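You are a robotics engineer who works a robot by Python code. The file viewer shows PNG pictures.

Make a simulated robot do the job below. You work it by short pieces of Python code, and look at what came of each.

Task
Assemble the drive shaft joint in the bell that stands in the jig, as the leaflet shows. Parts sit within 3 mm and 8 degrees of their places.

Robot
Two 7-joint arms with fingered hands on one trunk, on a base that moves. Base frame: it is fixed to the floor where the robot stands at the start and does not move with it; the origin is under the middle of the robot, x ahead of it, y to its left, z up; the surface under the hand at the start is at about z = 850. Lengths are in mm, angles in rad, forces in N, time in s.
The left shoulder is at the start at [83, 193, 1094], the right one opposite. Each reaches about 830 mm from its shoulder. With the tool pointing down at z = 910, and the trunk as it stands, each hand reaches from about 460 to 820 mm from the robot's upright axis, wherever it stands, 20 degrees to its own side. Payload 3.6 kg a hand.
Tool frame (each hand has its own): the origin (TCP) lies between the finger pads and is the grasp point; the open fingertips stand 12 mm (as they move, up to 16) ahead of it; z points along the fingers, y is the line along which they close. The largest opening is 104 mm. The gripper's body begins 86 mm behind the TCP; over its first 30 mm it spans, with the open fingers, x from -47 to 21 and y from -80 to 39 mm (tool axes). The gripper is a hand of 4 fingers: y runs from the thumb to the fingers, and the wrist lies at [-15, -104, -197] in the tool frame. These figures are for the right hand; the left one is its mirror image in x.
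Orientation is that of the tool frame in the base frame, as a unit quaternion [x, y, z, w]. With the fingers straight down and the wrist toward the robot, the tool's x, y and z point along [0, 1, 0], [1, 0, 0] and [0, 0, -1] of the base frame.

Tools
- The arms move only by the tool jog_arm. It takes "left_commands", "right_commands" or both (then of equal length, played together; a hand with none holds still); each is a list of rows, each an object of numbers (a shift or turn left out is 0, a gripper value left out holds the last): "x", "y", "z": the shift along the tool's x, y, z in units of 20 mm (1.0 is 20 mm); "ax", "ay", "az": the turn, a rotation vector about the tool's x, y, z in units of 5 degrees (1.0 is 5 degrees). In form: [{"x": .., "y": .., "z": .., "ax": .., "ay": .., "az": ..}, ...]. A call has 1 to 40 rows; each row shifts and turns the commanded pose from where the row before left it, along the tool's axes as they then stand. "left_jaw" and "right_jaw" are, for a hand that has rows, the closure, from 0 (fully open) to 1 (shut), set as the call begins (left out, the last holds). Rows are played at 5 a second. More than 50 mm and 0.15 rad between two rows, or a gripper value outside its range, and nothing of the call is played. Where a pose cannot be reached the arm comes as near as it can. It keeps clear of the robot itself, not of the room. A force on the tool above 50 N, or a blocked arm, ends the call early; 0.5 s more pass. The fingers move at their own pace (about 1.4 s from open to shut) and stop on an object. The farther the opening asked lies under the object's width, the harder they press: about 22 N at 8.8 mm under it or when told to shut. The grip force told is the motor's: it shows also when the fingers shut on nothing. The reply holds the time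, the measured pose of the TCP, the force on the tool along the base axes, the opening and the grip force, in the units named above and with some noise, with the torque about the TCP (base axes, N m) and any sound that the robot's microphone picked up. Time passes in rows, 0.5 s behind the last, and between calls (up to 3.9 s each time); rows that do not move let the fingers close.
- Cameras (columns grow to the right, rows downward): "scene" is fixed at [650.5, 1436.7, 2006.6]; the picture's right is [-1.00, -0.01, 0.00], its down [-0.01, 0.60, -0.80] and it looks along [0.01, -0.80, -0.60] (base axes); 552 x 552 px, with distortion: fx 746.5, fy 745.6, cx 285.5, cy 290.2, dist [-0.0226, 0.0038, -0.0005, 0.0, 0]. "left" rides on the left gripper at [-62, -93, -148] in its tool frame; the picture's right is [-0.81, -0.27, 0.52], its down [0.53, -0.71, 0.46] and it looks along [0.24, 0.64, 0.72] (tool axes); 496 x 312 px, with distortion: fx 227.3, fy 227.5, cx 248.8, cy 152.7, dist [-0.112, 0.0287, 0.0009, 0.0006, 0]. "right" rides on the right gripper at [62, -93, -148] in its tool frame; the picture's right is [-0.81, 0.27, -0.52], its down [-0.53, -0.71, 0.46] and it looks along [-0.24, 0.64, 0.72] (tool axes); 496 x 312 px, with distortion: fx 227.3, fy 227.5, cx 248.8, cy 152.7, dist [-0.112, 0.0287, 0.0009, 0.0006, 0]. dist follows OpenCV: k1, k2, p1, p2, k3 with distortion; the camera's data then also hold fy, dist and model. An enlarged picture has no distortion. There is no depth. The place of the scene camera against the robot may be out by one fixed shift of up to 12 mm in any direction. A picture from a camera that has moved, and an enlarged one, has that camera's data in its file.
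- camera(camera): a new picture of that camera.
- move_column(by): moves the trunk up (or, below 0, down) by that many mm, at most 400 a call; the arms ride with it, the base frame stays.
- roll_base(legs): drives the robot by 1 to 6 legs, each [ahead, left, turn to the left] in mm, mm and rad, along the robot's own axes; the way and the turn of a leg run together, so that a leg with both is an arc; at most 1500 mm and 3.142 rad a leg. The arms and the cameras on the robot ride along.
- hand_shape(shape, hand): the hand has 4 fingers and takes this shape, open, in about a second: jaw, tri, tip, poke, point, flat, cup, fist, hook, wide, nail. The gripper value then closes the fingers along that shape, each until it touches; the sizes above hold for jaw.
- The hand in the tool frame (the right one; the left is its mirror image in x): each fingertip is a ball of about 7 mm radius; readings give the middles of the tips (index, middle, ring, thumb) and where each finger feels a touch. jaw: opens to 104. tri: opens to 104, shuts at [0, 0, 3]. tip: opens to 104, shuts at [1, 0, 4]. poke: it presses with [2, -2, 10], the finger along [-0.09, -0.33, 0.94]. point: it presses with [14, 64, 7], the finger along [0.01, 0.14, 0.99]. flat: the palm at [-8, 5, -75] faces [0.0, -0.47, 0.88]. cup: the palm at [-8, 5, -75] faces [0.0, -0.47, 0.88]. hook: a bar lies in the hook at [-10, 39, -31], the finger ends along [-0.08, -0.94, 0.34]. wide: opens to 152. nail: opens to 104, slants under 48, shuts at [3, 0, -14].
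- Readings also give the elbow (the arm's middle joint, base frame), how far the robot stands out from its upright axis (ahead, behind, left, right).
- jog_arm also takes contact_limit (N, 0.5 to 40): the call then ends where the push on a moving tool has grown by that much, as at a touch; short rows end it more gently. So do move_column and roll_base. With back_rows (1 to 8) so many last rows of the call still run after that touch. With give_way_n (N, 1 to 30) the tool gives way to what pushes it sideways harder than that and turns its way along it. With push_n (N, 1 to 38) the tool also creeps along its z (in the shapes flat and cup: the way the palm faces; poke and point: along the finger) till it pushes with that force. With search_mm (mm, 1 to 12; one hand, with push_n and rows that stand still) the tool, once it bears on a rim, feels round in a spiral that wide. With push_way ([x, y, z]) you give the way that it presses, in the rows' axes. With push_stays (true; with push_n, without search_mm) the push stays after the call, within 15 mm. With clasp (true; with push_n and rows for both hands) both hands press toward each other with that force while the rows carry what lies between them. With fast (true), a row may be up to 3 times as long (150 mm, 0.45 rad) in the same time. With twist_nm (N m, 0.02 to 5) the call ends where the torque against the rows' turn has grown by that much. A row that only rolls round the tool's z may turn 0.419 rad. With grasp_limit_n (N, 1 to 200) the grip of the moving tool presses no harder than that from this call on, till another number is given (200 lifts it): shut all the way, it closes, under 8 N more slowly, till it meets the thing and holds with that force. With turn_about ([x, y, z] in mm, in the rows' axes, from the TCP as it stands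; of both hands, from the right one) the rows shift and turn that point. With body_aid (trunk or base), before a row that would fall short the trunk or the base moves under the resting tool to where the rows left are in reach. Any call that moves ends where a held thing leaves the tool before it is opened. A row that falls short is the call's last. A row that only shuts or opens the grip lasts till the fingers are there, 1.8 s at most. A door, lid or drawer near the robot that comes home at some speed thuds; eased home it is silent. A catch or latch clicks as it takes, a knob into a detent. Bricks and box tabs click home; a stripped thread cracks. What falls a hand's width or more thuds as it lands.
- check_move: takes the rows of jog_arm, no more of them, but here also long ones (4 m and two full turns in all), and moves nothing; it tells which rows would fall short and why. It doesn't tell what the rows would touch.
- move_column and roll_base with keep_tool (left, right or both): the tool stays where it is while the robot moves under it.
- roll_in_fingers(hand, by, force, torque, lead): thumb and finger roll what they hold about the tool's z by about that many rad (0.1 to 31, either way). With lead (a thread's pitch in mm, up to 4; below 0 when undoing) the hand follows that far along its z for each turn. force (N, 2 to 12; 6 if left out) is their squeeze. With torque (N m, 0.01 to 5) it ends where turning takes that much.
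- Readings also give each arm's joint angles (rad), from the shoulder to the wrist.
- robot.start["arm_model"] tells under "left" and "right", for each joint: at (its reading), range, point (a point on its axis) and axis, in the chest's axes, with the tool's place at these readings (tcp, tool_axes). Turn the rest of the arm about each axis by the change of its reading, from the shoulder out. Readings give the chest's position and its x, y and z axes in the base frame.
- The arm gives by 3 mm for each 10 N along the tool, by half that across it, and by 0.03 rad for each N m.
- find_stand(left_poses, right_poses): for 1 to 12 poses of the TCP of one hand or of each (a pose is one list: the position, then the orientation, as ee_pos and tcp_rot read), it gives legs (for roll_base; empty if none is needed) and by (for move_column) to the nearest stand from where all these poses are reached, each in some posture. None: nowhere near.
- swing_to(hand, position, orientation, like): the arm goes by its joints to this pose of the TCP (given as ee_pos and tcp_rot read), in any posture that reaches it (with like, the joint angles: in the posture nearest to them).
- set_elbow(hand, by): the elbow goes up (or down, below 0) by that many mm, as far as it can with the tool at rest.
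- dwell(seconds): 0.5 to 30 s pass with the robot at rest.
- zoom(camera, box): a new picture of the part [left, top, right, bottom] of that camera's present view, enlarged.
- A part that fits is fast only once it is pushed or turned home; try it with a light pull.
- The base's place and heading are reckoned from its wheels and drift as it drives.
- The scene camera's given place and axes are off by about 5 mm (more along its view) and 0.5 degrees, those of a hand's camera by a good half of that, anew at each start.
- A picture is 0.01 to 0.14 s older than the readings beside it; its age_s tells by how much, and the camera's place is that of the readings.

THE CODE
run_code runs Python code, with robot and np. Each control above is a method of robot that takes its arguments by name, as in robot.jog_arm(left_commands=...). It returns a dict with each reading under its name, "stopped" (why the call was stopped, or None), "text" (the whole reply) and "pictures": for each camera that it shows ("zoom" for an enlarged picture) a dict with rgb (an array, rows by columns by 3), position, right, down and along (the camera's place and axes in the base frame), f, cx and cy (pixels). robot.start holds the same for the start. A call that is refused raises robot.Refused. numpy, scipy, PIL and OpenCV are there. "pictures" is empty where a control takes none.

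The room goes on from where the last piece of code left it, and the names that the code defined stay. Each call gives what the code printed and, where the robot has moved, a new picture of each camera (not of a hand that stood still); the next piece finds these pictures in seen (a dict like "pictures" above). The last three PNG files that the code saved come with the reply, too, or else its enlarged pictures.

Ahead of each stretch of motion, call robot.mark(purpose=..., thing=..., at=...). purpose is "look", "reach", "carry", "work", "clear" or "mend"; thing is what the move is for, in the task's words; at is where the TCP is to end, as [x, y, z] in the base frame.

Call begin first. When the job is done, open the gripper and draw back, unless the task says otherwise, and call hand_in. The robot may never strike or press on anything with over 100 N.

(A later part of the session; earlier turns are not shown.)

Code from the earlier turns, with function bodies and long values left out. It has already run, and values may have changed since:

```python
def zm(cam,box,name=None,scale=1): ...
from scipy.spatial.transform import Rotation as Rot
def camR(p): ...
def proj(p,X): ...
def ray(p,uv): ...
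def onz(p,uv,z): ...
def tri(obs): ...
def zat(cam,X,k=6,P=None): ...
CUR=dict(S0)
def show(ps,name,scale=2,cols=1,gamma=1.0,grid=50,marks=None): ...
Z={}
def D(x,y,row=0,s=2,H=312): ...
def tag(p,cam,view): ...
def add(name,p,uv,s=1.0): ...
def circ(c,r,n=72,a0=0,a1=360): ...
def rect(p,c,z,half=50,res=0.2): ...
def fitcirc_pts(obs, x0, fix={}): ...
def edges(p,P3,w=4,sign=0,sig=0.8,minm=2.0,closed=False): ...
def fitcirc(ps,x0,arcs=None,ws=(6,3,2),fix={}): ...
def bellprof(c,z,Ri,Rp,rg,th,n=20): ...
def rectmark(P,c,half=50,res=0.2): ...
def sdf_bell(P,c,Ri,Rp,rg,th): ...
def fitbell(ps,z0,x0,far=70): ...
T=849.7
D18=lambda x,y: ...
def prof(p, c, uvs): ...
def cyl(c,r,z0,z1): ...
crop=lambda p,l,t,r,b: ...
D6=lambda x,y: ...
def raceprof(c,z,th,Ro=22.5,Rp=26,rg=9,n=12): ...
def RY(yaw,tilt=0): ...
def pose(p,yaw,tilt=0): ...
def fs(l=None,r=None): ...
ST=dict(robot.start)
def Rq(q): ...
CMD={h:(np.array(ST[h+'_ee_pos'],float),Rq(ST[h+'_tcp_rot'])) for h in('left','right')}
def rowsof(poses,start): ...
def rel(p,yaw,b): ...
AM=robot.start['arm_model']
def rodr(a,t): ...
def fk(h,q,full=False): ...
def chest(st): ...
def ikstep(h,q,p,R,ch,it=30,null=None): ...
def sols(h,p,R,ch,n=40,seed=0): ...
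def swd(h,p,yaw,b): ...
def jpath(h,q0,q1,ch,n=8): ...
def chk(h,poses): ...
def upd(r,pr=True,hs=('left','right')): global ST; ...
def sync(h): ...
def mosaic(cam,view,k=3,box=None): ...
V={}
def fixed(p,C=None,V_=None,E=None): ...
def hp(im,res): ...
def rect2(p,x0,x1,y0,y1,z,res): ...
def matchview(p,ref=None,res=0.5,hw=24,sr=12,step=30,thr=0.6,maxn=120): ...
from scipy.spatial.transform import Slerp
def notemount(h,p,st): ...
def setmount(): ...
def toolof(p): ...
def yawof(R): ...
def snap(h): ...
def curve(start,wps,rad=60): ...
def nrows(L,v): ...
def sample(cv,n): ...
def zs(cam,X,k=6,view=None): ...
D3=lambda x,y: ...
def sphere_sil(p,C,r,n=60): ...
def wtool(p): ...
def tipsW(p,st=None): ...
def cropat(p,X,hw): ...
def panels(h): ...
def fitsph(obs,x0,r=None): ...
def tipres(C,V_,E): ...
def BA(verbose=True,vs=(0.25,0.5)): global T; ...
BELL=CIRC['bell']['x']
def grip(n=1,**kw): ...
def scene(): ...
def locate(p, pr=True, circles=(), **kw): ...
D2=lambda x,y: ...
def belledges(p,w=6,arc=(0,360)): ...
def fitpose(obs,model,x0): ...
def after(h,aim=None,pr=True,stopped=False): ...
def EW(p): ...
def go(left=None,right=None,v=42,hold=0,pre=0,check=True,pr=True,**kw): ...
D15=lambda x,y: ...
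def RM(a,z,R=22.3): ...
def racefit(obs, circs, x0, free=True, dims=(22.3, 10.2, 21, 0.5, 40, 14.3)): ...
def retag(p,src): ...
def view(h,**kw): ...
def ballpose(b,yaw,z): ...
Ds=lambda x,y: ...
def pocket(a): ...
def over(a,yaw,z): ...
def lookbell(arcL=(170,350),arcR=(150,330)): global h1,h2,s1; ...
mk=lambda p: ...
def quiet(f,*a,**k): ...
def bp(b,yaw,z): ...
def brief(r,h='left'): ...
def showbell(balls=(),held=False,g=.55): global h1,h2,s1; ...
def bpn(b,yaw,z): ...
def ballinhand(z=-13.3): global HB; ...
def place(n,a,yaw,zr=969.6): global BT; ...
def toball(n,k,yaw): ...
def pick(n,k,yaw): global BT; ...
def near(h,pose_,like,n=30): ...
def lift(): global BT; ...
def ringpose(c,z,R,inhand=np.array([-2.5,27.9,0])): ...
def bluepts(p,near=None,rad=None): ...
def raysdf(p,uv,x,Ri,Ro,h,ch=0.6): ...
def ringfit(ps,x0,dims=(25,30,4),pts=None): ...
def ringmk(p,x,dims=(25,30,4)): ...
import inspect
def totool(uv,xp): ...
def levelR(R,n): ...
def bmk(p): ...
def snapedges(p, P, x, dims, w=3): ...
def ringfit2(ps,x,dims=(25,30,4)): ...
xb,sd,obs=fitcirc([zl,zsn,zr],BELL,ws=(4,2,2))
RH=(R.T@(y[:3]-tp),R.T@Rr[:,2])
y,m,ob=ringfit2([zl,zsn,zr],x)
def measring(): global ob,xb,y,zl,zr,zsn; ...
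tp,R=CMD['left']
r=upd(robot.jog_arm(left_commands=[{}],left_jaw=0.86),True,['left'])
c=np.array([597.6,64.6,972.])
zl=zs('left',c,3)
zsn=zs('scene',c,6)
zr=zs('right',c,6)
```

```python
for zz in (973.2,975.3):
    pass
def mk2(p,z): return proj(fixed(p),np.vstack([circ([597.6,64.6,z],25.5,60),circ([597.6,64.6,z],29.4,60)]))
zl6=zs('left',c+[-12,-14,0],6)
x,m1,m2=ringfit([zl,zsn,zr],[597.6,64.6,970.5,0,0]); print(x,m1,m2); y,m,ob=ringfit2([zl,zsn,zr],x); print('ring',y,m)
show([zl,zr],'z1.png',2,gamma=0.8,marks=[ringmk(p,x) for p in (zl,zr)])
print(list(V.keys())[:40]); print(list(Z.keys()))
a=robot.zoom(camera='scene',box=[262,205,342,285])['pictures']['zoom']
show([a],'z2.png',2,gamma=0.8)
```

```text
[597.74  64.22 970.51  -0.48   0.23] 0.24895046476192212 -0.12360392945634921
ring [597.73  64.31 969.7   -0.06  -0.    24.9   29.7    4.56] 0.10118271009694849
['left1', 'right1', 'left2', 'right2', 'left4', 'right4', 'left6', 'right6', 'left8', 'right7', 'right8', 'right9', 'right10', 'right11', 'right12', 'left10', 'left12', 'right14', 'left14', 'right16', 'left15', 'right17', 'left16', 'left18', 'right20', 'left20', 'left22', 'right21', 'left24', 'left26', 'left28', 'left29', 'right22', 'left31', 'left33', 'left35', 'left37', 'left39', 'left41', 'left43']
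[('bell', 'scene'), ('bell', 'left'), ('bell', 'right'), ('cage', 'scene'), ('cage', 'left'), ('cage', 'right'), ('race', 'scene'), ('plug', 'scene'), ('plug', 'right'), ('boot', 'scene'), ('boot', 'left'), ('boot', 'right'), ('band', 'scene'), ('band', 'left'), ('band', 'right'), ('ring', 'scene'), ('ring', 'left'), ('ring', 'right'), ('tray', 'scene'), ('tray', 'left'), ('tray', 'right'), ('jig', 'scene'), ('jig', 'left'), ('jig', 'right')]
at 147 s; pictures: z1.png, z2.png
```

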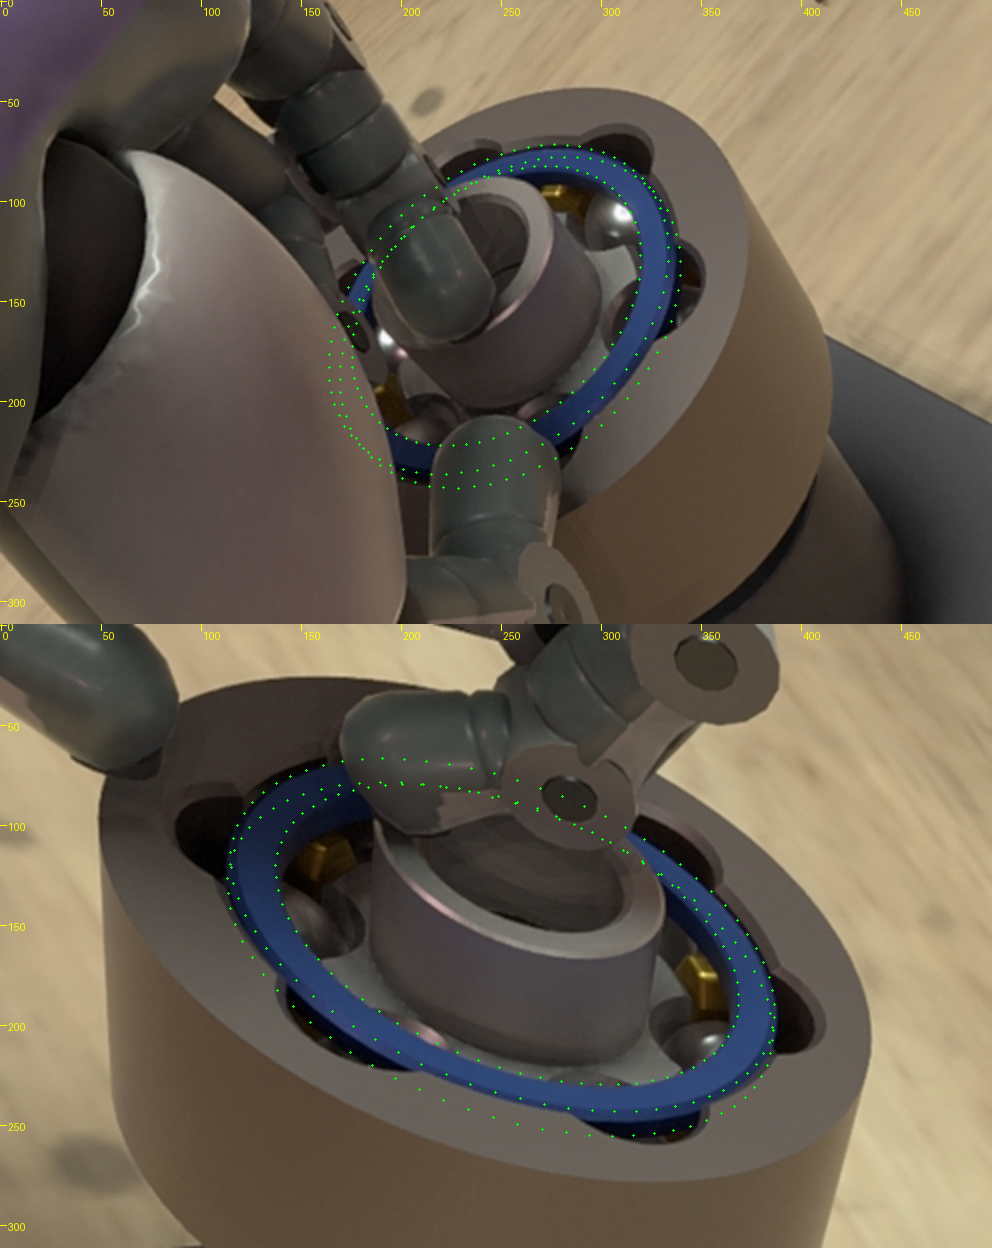

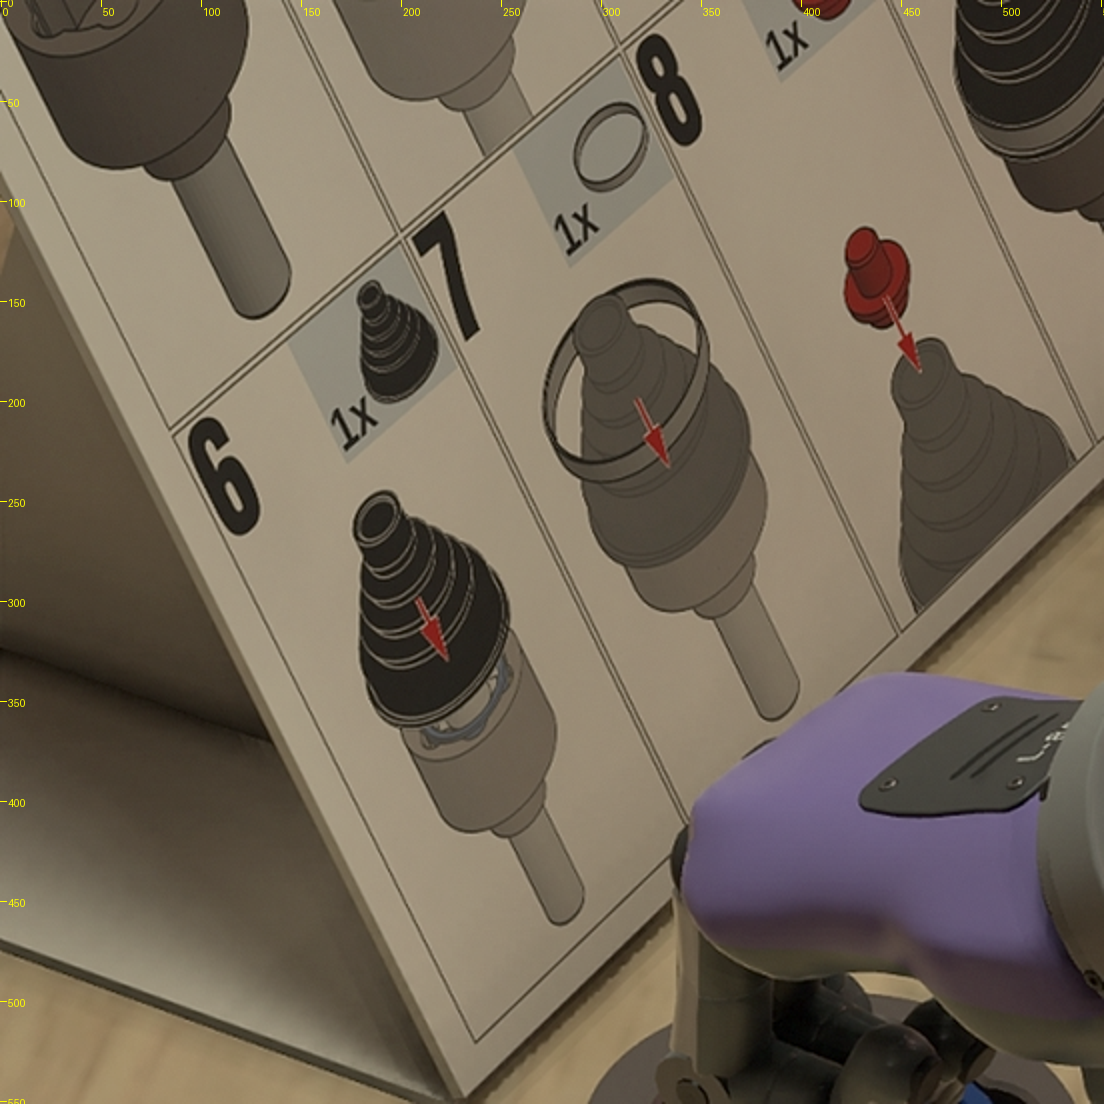

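```python
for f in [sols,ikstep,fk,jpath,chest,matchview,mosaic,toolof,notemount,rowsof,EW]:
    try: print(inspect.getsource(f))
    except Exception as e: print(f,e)
print({k:v for k,v in ST.items() if not k.startswith(('left','right','text'))})
print(ST['text'])
```

```text
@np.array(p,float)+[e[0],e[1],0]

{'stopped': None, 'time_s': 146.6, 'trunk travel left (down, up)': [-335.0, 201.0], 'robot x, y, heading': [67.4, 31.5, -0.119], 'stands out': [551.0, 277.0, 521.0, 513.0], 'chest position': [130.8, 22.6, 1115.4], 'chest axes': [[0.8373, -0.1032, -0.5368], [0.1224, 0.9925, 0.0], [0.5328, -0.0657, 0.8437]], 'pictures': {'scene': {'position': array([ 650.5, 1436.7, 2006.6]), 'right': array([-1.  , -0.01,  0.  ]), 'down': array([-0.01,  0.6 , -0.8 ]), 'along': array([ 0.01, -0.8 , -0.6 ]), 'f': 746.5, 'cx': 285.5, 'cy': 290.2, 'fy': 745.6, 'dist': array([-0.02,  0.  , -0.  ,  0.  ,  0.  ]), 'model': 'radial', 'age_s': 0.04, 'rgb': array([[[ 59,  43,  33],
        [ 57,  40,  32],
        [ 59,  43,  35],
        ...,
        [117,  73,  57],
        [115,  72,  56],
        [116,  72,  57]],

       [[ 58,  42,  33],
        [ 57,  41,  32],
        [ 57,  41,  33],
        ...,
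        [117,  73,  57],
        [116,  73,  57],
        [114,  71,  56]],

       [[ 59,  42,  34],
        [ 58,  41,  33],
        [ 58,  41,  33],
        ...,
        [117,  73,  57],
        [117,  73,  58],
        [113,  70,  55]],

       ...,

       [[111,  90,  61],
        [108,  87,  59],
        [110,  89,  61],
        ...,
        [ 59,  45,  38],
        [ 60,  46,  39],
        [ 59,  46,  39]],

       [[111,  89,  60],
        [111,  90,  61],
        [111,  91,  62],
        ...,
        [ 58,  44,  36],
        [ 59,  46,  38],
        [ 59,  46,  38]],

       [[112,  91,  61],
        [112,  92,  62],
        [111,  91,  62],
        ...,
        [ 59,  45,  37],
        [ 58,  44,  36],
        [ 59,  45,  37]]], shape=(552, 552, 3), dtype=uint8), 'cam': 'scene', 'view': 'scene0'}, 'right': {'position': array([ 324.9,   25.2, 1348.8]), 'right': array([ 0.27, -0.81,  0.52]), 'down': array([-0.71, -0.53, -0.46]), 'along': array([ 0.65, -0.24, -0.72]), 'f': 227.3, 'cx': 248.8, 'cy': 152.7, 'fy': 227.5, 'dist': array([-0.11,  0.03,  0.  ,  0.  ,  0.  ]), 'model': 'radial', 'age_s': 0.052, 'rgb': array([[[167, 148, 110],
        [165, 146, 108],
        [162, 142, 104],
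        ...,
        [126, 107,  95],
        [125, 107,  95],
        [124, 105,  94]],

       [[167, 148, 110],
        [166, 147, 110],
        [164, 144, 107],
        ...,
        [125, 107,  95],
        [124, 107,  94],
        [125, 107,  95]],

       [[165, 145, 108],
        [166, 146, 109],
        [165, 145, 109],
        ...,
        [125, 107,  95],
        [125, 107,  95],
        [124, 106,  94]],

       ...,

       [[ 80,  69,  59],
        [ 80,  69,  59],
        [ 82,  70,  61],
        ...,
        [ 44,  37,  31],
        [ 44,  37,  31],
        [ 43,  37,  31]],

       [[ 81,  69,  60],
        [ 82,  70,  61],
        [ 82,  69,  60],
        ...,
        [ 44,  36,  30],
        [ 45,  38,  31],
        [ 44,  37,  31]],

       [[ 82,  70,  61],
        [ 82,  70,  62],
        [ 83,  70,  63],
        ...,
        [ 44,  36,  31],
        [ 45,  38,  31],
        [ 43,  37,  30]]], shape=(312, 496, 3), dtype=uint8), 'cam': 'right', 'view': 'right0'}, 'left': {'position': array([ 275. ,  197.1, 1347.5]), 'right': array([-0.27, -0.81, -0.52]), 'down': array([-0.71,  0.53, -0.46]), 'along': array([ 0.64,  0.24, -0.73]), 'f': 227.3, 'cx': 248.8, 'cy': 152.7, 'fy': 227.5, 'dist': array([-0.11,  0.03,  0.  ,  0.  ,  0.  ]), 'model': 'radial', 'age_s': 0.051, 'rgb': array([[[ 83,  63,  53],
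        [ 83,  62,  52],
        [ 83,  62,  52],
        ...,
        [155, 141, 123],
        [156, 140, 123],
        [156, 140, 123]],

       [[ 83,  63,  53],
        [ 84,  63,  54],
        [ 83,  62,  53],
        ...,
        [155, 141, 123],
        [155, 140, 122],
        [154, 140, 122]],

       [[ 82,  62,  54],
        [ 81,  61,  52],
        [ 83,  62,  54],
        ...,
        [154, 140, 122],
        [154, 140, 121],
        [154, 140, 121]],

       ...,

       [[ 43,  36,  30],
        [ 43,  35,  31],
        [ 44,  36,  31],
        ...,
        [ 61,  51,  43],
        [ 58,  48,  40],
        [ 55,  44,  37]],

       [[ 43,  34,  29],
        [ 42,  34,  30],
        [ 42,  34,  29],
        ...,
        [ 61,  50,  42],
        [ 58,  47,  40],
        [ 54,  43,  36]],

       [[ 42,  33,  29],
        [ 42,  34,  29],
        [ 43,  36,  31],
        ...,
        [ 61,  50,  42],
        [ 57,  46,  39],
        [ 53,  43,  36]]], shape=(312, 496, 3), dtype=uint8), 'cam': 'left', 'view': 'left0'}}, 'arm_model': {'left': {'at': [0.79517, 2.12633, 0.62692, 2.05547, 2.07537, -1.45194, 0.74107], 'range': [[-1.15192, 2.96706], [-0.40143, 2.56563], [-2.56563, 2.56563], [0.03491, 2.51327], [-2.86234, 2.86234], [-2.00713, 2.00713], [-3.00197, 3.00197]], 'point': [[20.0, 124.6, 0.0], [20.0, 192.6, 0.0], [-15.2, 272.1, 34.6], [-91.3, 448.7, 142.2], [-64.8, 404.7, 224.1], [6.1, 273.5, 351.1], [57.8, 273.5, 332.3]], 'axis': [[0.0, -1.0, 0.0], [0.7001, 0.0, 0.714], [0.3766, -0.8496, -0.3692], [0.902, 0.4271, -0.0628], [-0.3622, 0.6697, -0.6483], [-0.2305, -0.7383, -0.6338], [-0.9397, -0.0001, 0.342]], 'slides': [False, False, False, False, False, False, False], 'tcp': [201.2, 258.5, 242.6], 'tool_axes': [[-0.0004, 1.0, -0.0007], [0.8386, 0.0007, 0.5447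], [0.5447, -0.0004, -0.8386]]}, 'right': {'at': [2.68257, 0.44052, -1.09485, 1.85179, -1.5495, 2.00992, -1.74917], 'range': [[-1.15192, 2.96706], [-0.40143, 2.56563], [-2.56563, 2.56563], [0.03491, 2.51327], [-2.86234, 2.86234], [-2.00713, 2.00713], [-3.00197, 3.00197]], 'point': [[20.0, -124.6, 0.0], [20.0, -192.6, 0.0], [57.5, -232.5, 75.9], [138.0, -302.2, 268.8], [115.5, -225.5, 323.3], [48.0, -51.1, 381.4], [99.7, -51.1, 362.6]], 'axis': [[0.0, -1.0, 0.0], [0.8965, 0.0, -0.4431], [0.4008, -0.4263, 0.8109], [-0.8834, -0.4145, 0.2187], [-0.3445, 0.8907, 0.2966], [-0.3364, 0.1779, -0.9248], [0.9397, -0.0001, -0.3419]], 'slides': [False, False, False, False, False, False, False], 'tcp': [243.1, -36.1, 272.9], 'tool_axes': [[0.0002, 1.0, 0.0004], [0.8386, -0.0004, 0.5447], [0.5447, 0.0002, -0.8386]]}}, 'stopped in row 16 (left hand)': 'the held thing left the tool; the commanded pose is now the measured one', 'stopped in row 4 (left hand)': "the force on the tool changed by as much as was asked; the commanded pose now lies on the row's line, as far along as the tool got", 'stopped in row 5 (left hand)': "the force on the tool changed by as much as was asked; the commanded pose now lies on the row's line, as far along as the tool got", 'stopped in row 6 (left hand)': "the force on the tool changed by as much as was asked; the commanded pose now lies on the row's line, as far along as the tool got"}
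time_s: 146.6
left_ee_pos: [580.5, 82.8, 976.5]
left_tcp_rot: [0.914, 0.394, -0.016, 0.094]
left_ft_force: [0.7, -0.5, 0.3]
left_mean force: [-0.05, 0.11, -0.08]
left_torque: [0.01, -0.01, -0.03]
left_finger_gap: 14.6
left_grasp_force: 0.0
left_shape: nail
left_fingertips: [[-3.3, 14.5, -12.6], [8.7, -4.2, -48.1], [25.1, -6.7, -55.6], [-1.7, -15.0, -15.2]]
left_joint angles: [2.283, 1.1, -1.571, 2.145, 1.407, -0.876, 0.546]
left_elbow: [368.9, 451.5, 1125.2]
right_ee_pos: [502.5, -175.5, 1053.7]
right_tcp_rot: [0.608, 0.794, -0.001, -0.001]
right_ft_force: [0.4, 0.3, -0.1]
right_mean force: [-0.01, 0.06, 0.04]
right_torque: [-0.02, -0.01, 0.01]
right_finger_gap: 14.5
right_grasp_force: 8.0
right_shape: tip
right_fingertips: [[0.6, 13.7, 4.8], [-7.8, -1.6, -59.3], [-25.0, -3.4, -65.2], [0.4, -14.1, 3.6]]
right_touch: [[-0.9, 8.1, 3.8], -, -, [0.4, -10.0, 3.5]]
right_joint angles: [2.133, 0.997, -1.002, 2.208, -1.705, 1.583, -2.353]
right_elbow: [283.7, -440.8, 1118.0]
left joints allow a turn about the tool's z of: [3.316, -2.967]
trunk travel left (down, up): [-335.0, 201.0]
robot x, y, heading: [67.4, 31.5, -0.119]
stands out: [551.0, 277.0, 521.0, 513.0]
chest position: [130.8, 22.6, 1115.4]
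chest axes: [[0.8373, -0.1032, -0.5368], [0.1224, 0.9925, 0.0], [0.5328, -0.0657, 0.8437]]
at 147 s; pictures: none, as the robot has not moved
```

```python
B0=np.array([897.5,94.5,885.]); D0=np.array([940,240,855.])
sb=zs('scene',B0,6); sd_=zs('scene',D0,6); rb=zs('right',B0,6); rd=zs('right',D0,6)
def bootmk(p,c,z0=T):
    return proj(fixed(p),np.vstack([circ([c[0],c[1],z0+67],15.7,40),circ([c[0],c[1],z0+67],11.6,30),circ([c[0],c[1],z0+2],48.4,60),circ([c[0],c[1],z0+14],44.7,60)]))
def bandmk(p,c,z0=T): return proj(fixed(p),np.vstack([circ([c[0],c[1],z0],47.6,60),circ([c[0],c[1],z0+8],47.0,60)]))
show([sb,sd_],'z1.png',1.5,2,gamma=0.6,marks=[[bootmk(sb,B0)],[bandmk(sd_,D0)]])
show([rb,rd],'z2.png',2,1,gamma=0.6,marks=[[bootmk(rb,B0)],[bandmk(rd,D0)]])
show([Z['boot','left'],Z['band','left']],'z3.png',2,1,gamma=0.6,marks=[[bootmk(Z['boot','left'],B0)],[bandmk(Z['band','left'],D0)]])
```

```text
at 147 s; pictures: z1.png, z2.png, z3.png
```

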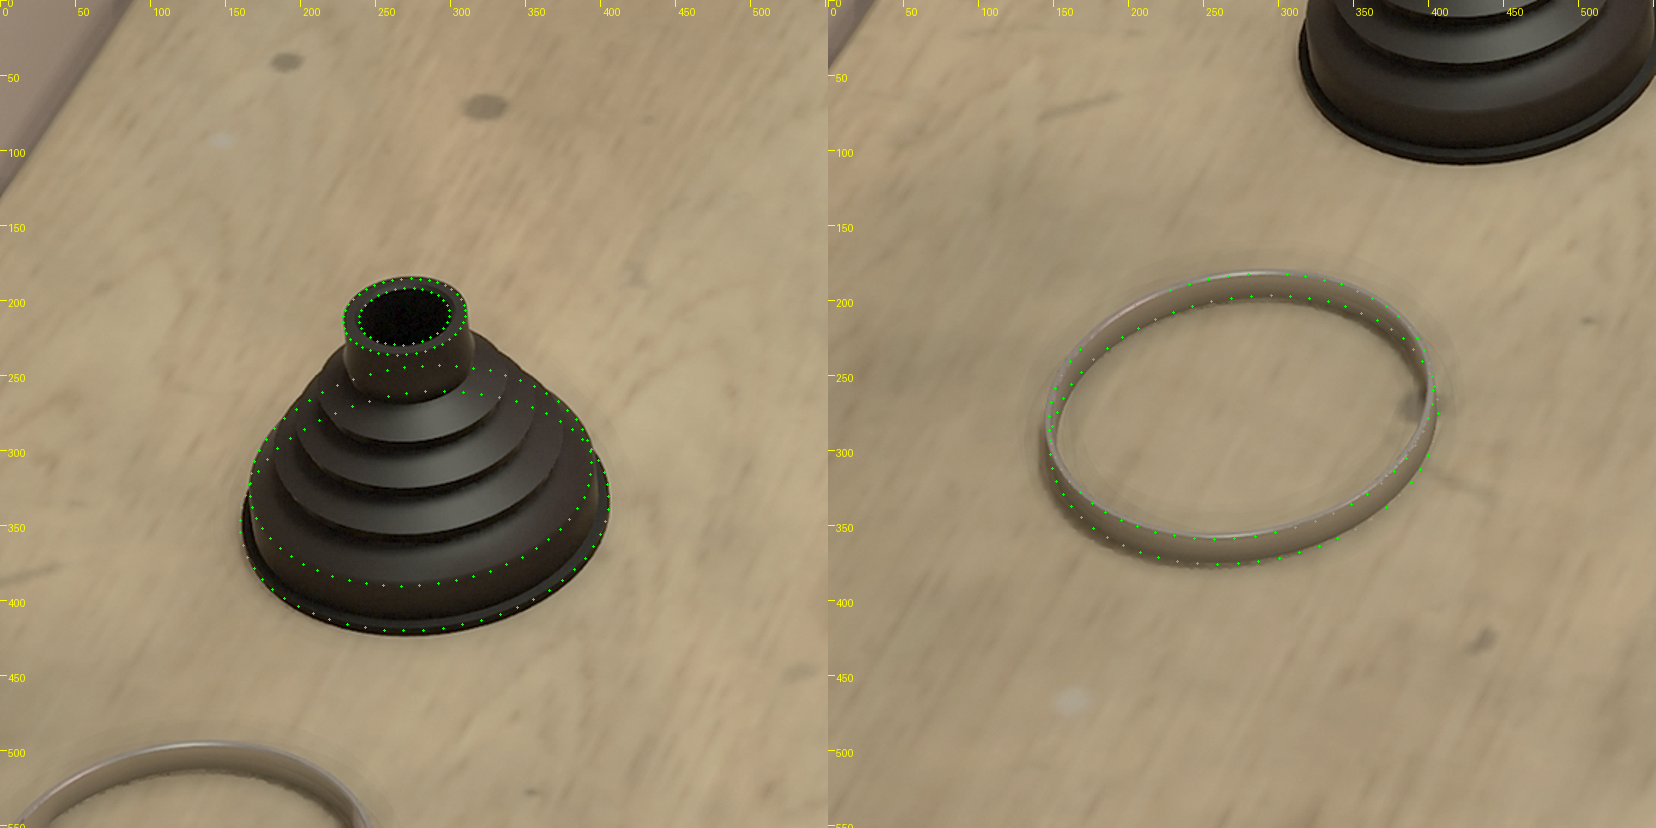

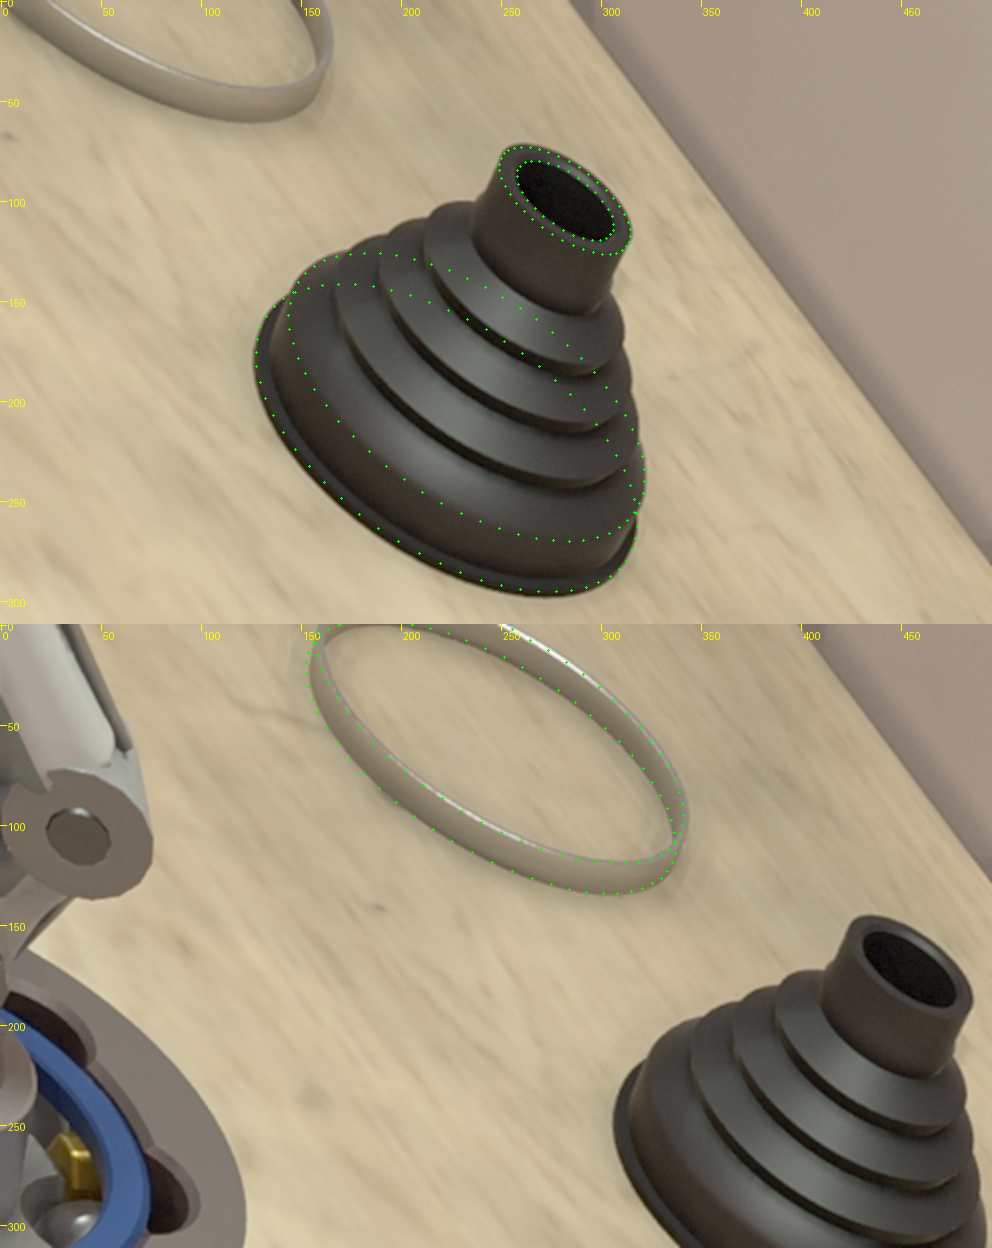

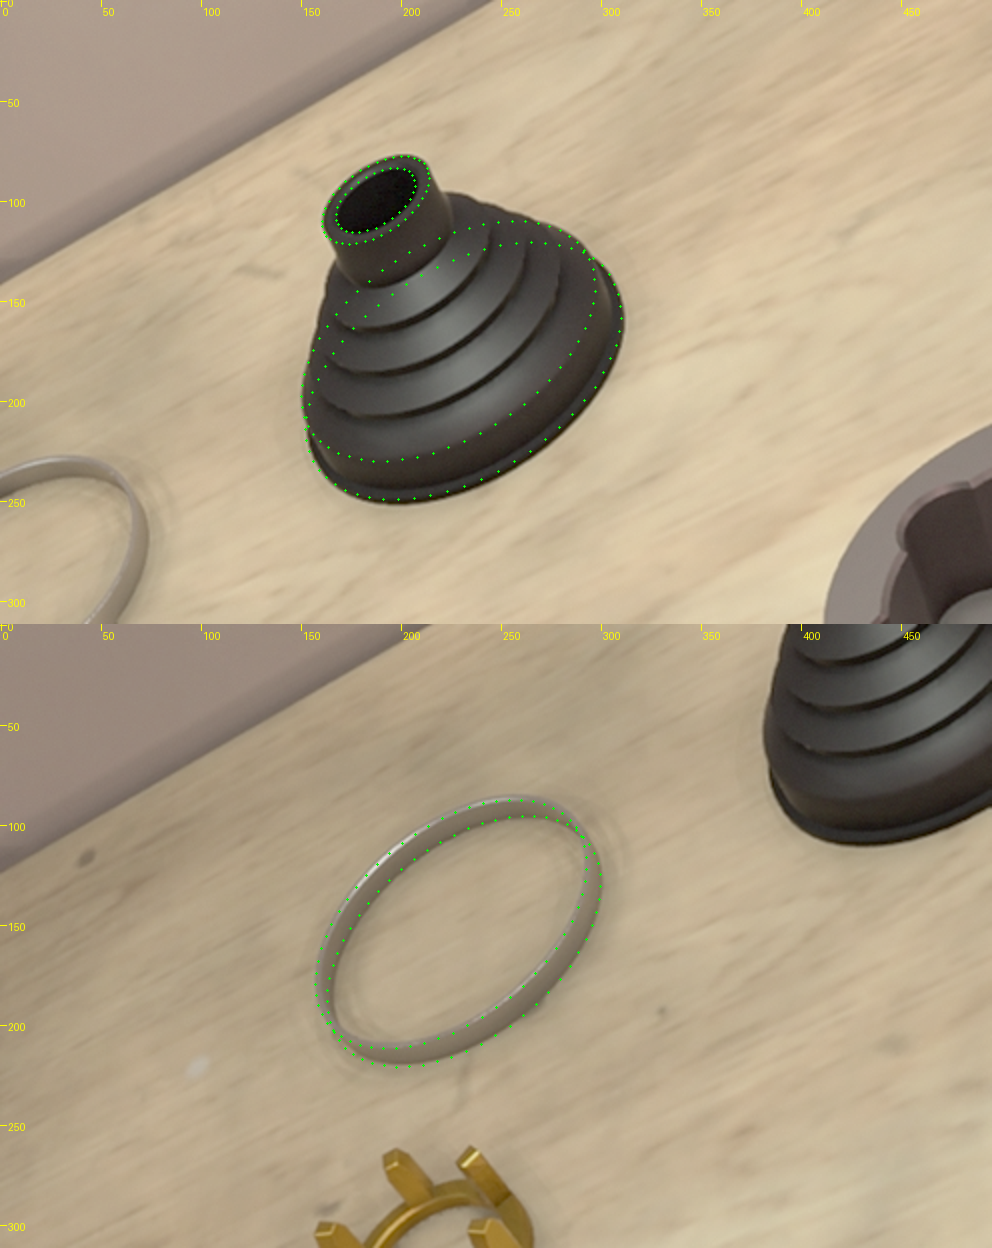

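```python
pb=[sb,rb,Z['boot','left'],Z['boot','right']]
print('neck top',fitcirc(pb,[897.5,94.5,T+67,15.9],['far']*4,ws=(4,3,2))[:2])
print('hole',fitcirc(pb,[897.5,94.5,T+67,11.6],None,ws=(3,2,2))[:2])
print('lip bot',fitcirc(pb,[897.5,94.5,T,48.4],['near']*4,ws=(4,3,2))[:2])
pd=[sd_,rd,Z['band','left'],Z['band','right']]
print('band top',fitcirc(pd,[940.7,239.5,T+8,47.6],['far']*4,ws=(3,2,2))[:2])
print('band bot',fitcirc(pd,[940.7,239.5,T,47.6],['near']*4,ws=(3,2,2))[:2])
print('band bot in',fitcirc(pd,[940.7,239.5,T,46],['far']*4,ws=(3,2,2))[:2])
print('band top in',fitcirc(pd,[940.7,239.5,T+8,46],['near']*4,ws=(3,2,2))[:2])
for z,r_ in ((27,38),(36,31),(45,24)):
    print('ridge',fitcirc(pb,[897.5,94.5,T+z,r_],['near']*4,ws=(6,3,2))[:2])
```

```text
neck top (array([897.11,  94.42, 918.51,  15.68]), np.float64(0.19617223971435907))
hole (array([897.16,  94.42, 917.49,  11.79]), np.float64(0.3261046244584544))
lip bot (array([897.19,  94.4 , 850.62,  48.35]), np.float64(0.19690805646802315))
band top (array([939.86, 239.63, 857.34,  47.94]), np.float64(0.5454760748088904))
band bot (array([940.45, 239.24, 850.58,  47.65]), np.float64(0.20880298808309655))
band bot in (array([940.26, 239.17, 850.74,  45.89]), np.float64(0.21315905916003322))
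band top in (array([940.57, 239.55, 856.68,  44.97]), np.float64(0.5466754212039489))
ridge (array([897.12,  94.31, 876.38,  37.89]), np.float64(0.2644270675427085))
ridge (array([897.12,  94.33, 886.41,  31.34]), np.float64(0.23789252309174977))
ridge (array([897.09,  94.37, 896.45,  24.78]), np.float64(0.25062311000217147))
at 147 s; pictures: none, as the robot has not moved
```

```python
BOOT=np.array([897.15,94.4]); BAND=np.array([940.4,239.25])
qs=fixed(CUR['scene'])
F0=np.array([657,-126,T]); F1_=np.array([441,-474,T]); e=(F1_-F0)/np.linalg.norm(F1_-F0)
d=ray(qs,np.array([[243.,183.]]))[0]; t=(F0-qs['position'])@e/(d@e); TL=qs['position']+t*d; print('top left',TL, 'foot',onz(qs,np.array([[294.,282.]]),T))
up=(TL-F0)/np.linalg.norm(TL-F0); nl=np.cross(e,up); nl*=np.sign(nl[2]); print('normal',nl)
ch0=chest(ST); b0=np.array([67.4,31.5,-0.119])
def chat(b):
    Rz=rodr([0,0,1],b[2]-b0[2]); return Rz@(ch0[0]-[b0[0],b0[1],0])+[b[0],b[1],0],Rz@ch0[1]
def ride(b,p,R):
    Rz=rodr([0,0,1],b[2]-b0[2]); return Rz@(p-[b0[0],b0[1],0])+[b[0],b[1],0],Rz@R
def track(h,q,poses,ch,pr=False):
    lo,hi=np.array(AM[h]['range']).T; out=[]
    tp,TR=fk(h,q); p0,R0_=ch[0]+ch[1]@tp,ch[1]@TR
    for p,R in poses:
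        n=max(2,int(np.linalg.norm(p-p0)/50)); sl=Slerp([0,1],Rot.from_matrix([R0_,R])); em=0; mm=9
        for s in np.linspace(0,1,n+1)[1:]:
            q,e_=ikstep(h,q,p0+(p-p0)*s,sl(s).as_matrix(),ch,15); em=max(em,e_); mm=min(mm,np.min(np.minimum(q-lo,hi-q)))
        out.append((em,mm,q.copy())); p0,R0_=p,R
        if pr: print('   ',p.round(0),'yaw %.0f'%yawof(R),'err %.4f marg %.2f'%(em,mm),q.round(2),'elb',(ch[0]+ch[1]@fk(h,q,True)[2][3]).round(0))
    return out
qL=np.array(ST['left_joint angles']); qR=np.array(ST['right_joint angles'])
def Lposes(y1,y2,y3,y4): return [(np.array([*BOOT,916.]),RY(y1)),(np.array([BELL[0],BELL[1],1065.]),RY(y2)),(np.array([BELL[0],BELL[1],1028.]),RY(y2)),(np.array([*BAND,862.]),RY(y3)),(np.array([BELL[0],BELL[1],1060.]),RY(y4)),(np.array([BELL[0],BELL[1],976.]),RY(y4))]
for b in ([160,20,-0.119],[180,18,-0.119],[180,0,0],[200,0,-0.119],[180,-30,0]):
    ch=chat(b); pr_,Rr_=ride(b,*CMD['right'])
    print(b,'right rides to',pr_.round(0),'dist leaflet',((pr_-F0)@nl).round(0))
    track('left',qL,Lposes(-20,-45,-10,-45),ch,True)
    track('right',qR,[(np.array([BELL[0],BELL[1],1075.]),RY(25)),(np.array([BELL[0],BELL[1],1045.]),RY(25))],ch,True)
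```

```text
top left [ 790.81 -209.05 1095.63] foot [[ 663.43 -125.04  850.68]]
normal [-0.71  0.44  0.54]
[160, 20, -0.119] right rides to [ 596. -187. 1054.] dist leaflet 126.0
    [897.  94. 916.] yaw -20 err 0.0001 marg 0.57 [ 2.19  0.54 -1.65  1.09  1.4  -0.94  0.4 ] elb [ 560.  300. 1118.]
    [ 597.   65. 1065.] yaw -45 err 0.0000 marg 0.28 [ 2.58  0.99 -1.48  2.23  1.66 -1.26  0.66] elb [ 468.  422. 1190.]
    [ 597.   65. 1028.] yaw -45 err 0.0000 marg 0.22 [ 2.51  1.02 -1.53  2.29  1.56 -1.2   0.7 ] elb [ 469.  427. 1175.]
    [940. 239. 862.] yaw -10 err 0.0000 marg 0.31 [ 2.08  0.59 -1.64  0.71  1.55 -0.83  0.1 ] elb [ 555.  314. 1087.]
    [ 597.   65. 1060.] yaw -45 err 0.0000 marg 0.27 [ 2.6   0.99 -1.52  2.24  1.66 -1.23  0.67] elb [ 466.  423. 1192.]
    [597.  65. 976.] yaw -45 err 0.0001 marg 0.15 [ 2.44  1.04 -1.64  2.36  1.39 -1.1   0.75] elb [ 469.  431. 1158.]
    [ 597.   65. 1075.] yaw 25 err 0.0001 marg 0.31 [ 2.31  0.23 -1.17  1.95 -1.85  1.65 -2.02] elb [ 512. -263. 1169.]
    [ 597.   65. 1045.] yaw 25 err 0.0000 marg 0.37 [ 2.26  0.24 -1.22  2.   -1.91  1.62 -1.99] elb [ 514. -268. 1151.]
[180, 18, -0.119] right rides to [ 616. -189. 1054.] dist leaflet 111.0
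    [897.  94. 916.] yaw -20 err 0.0001 marg 0.54 [ 2.2   0.61 -1.66  1.23  1.35 -0.95  0.49] elb [ 573.  318. 1120.]
    [ 597.   65. 1065.] yaw -45 err 0.0000 marg 0.22 [ 2.59  1.01 -1.45  2.3   1.68 -1.27  0.71] elb [ 482.  425. 1191.]
    [ 597.   65. 1028.] yaw -45 err 0.0000 marg 0.15 [ 2.52  1.04 -1.51  2.36  1.57 -1.21  0.75] elb [ 483.  430. 1175.]
    [940. 239. 862.] yaw -10 err 0.0000 marg 0.24 [ 2.1   0.7  -1.66  0.92  1.47 -0.82  0.24] elb [ 561.  343. 1091.]
    [ 597.   65. 1060.] yaw -45 err 0.0000 marg 0.21 [ 2.61  1.02 -1.49  2.31  1.67 -1.25  0.71] elb [ 480.  426. 1192.]
    [597.  65. 976.] yaw -45 err 0.0000 marg 0.08 [ 2.44  1.06 -1.62  2.43  1.39 -1.12  0.8 ] elb [ 484.  434. 1157.]
    [ 597.   65. 1075.] yaw 25 err 0.0001 marg 0.29 [ 2.32  0.22 -1.17  2.01 -1.83  1.67 -1.96] elb [ 532. -264. 1173.]
    [ 597.   65. 1045.] yaw 25 err 0.0000 marg 0.35 [ 2.27  0.24 -1.22  2.06 -1.89  1.65 -1.93] elb [ 534. -268. 1156.]
[180, 0, 0] right rides to [ 638. -154. 1054.] dist leaflet 111.0
    [897.  94. 916.] yaw -20 err 0.0000 marg 0.57 [ 2.19  0.43 -1.65  1.08  1.42 -0.93  0.38] elb [ 557.  295. 1118.]
    [ 597.   65. 1065.] yaw -45 err 0.0000 marg 0.29 [ 2.56  0.91 -1.46  2.23  1.69 -1.22  0.63] elb [ 456.  420. 1196.]
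    [ 597.   65. 1028.] yaw -45 err 0.0000 marg 0.22 [ 2.5   0.94 -1.51  2.29  1.58 -1.16  0.66] elb [ 457.  424. 1180.]
    [940. 239. 862.] yaw -10 err 0.0000 marg 0.32 [ 2.07  0.46 -1.61  0.67  1.56 -0.84  0.05] elb [ 553.  304. 1085.]
    [ 597.   65. 1060.] yaw -45 err 0.0000 marg 0.28 [ 2.58  0.92 -1.5   2.24  1.69 -1.19  0.63] elb [ 453.  421. 1198.]
    [597.  65. 976.] yaw -45 err 0.0000 marg 0.16 [ 2.43  0.95 -1.62  2.36  1.41 -1.07  0.72] elb [ 458.  428. 1162.]
    [ 597.   65. 1075.] yaw 25 err 0.0001 marg 0.28 [ 2.32  0.3  -1.16  2.05 -1.83  1.73 -1.88] elb [ 559. -261. 1173.]
    [ 597.   65. 1045.] yaw 25 err 0.0000 marg 0.29 [ 2.27  0.31 -1.21  2.11 -1.89  1.7  -1.85] elb [ 561. -264. 1156.]
[200, 0, -0.119] right rides to [ 636. -207. 1054.] dist leaflet 89.0
    [897.  94. 916.] yaw -20 err 0.0000 marg 0.58 [ 2.21  0.7  -1.67  1.37  1.32 -0.96  0.54] elb [ 580.  327. 1121.]
    [ 597.   65. 1065.] yaw -45 err 0.0000 marg 0.14 [ 2.61  1.09 -1.43  2.37  1.72 -1.29  0.71] elb [ 484.  424. 1185.]
    [ 597.   65. 1028.] yaw -45 err 0.0000 marg 0.07 [ 2.54  1.12 -1.48  2.44  1.6  -1.23  0.74] elb [ 483.  429. 1170.]
    [940. 239. 862.] yaw -10 err 0.0000 marg 0.16 [ 2.11  0.8  -1.68  1.07  1.44 -0.82  0.29] elb [ 564.  354. 1094.]
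    [ 597.   65. 1060.] yaw -45 err 0.0000 marg 0.13 [ 2.62  1.1  -1.46  2.38  1.71 -1.27  0.71] elb [ 482.  425. 1185.]
    [597.  65. 976.] yaw -45 err 0.0000 marg 0.00 [ 2.45  1.15 -1.6   2.51  1.41 -1.14  0.79] elb [ 483.  433. 1151.]
    [ 597.   65. 1075.] yaw 25 err 0.0001 marg 0.28 [ 2.35  0.17 -1.17  2.02 -1.82  1.69 -1.88] elb [ 554. -264. 1181.]
    [ 597.   65. 1045.] yaw 25 err 0.0000 marg 0.33 [ 2.3   0.18 -1.23  2.08 -1.88  1.67 -1.85] elb [ 557. -268. 1164.]
[180, -30, 0] right rides to [ 638. -184. 1054.] dist leaflet 98.0
    [897.  94. 916.] yaw -20 err 0.0001 marg 0.57 [ 2.19  0.5  -1.64  1.09  1.45 -0.93  0.32] elb [ 550.  283. 1118.]
    [ 597.   65. 1065.] yaw -45 err 0.0000 marg 0.28 [ 2.57  1.01 -1.46  2.24  1.73 -1.23  0.53] elb [ 434.  410. 1186.]
    [ 597.   65. 1028.] yaw -45 err 0.0000 marg 0.21 [ 2.5   1.04 -1.51  2.3   1.63 -1.16  0.56] elb [ 433.  415. 1171.]
    [940. 239. 862.] yaw -10 err 0.0001 marg 0.31 [ 2.07  0.48 -1.6   0.6   1.63 -0.84 -0.07] elb [ 552.  278. 1083.]
    [ 597.   65. 1060.] yaw -45 err 0.0000 marg 0.27 [ 2.59  1.02 -1.5   2.25  1.73 -1.2   0.53] elb [ 431.  411. 1188.]
    [597.  65. 976.] yaw -45 err 0.0001 marg 0.15 [ 2.43  1.06 -1.62  2.37  1.46 -1.06  0.61] elb [ 432.  419. 1154.]
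    [ 597.   65. 1075.] yaw 25 err 0.0001 marg 0.28 [ 2.34  0.2  -1.19  1.98 -1.85  1.73 -1.86] elb [ 563. -261. 1178.]
    [ 597.   65. 1045.] yaw 25 err 0.0000 marg 0.29 [ 2.29  0.22 -1.23  2.03 -1.91  1.7  -1.83] elb [ 566. -265. 1161.]
at 147 s; pictures: none, as the robot has not moved
```

```python
def unride(b,p,R):
    Rz=rodr([0,0,1],b0[2]-b[2]); return Rz@(p-[b[0],b[1],0])+[b0[0],b0[1],0],Rz@R
for a in (85,95,110):
    b=[b0[0]+a*np.cos(b0[2]),b0[1]+a*np.sin(b0[2]),b0[2]]
    P=Lposes(-25,-45,-15,-45)
    print(a,np.round(b,1)); print(chk('left',[unride(b,*p) for p in P[:3]])); print(chk('left',[unride(b,*p) for p in P[3:]]))
    print(chk('right',[unride(b,np.array([BELL[0],BELL[1],z]),RY(25)) for z in (1075.,1040.)]))
a=robot.zoom(camera='scene',box=[340,300,552,512])['pictures']['zoom']
show([a],'z1.png',2,gamma=0.6)
```

```text
85 [151.8  21.4  -0.1]
every row is in reach
every row is in reach
every row is in reach
95 [161.7  20.2  -0.1]
every row is in reach
every row is in reach
every row is in reach
110 [176.6  18.4  -0.1]
every row is in reach
every row is in reach
every row is in reach
at 147 s; pictures: scene, z1.png
```

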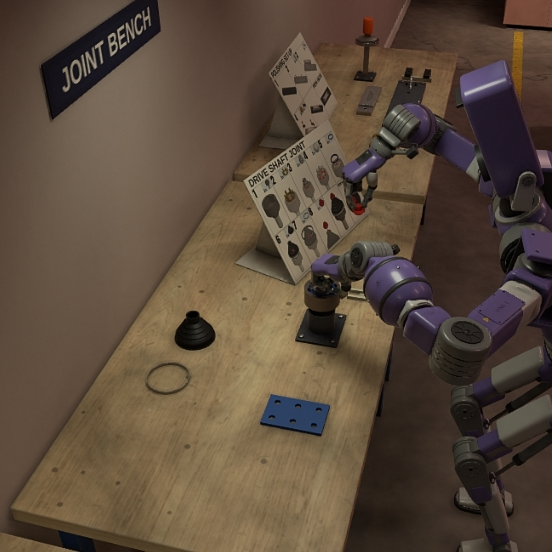

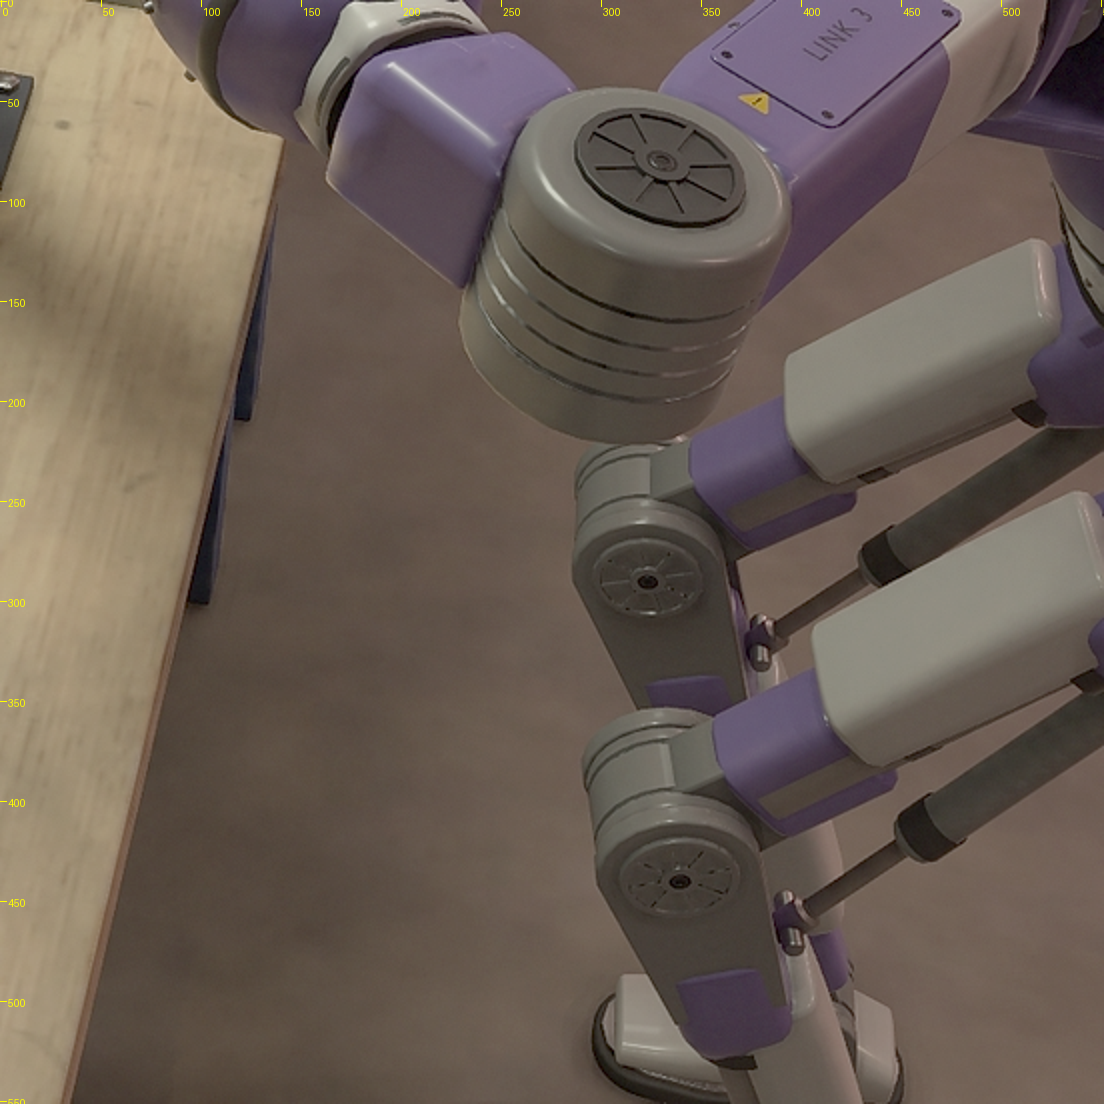

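```python
p0,R=CMD['left']
pU=np.array([600,86,1030.])
robot.mark(purpose='clear',thing='blue ring',at=pU.tolist())
r=go(left=[(p0+[0,0,25],R,15),(pU,RY(-38))],v=22,pr=False); brief(r)
robot.mark(purpose='reach',thing='black boot',at=[897.,94.,915.])
r=upd(robot.hand_shape(shape='jaw',hand='left'),True,['left'])
scene(); view('right'); view('left')
zr=zs('right',BELL[:3],6); zsn=zs('scene',BELL[:3],6)
show([zr],'z1.png',2,gamma=0.8); show([zsn],'z2.png',1.8,gamma=0.8)
```

```text
t 148.4 stop None F [0.2, -0.6, -0.7] gap 14.5 grip 0.1 [] q [2.436, 0.923, -1.529, 1.976, 1.513, -1.197, 0.576]
t 149.3 stopped None
left [ 600.1   84.5 1030. ] yaw -38.0 z [0.003, -0.005, -1.0] F [0.4, 0.3, 0.6] gap 94.0 grip 0.1 
   tips [[-4.4, 54.7, 3.7], [11.1, 52.1, 4.1], [27.1, 54.7, 1.9], [0.1, -57.9, 1.5]] 
   q [2.436, 0.923, -1.529, 1.977, 1.513, -1.196, 0.576] elb [400.0, 418.0, 1166.3]
  > right_touch: [[-0.5, 7.7, 4.1], -, -, [0.1, -9.7, 2.8]]
right36 120 ncc 0.99 shift [ 0.08 -0.41] [0.38 0.44]
  corr [-0.06  0.28 -0.86  1.84  0.13 -1.55] res 0.41 tool [ 503.75 -175.47 1053.74] yaw 15.19
left98 120 ncc 0.98 shift [0.29 0.61] [0.27 0.23]
  corr [-0.09 -0.55  0.69 -0.54  1.94 -1.2 ] res 0.42 tool [ 600.74   85.96 1030.31] yaw -38.15
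at 155 s; pictures: scene, left, z1.png, z2.png
```

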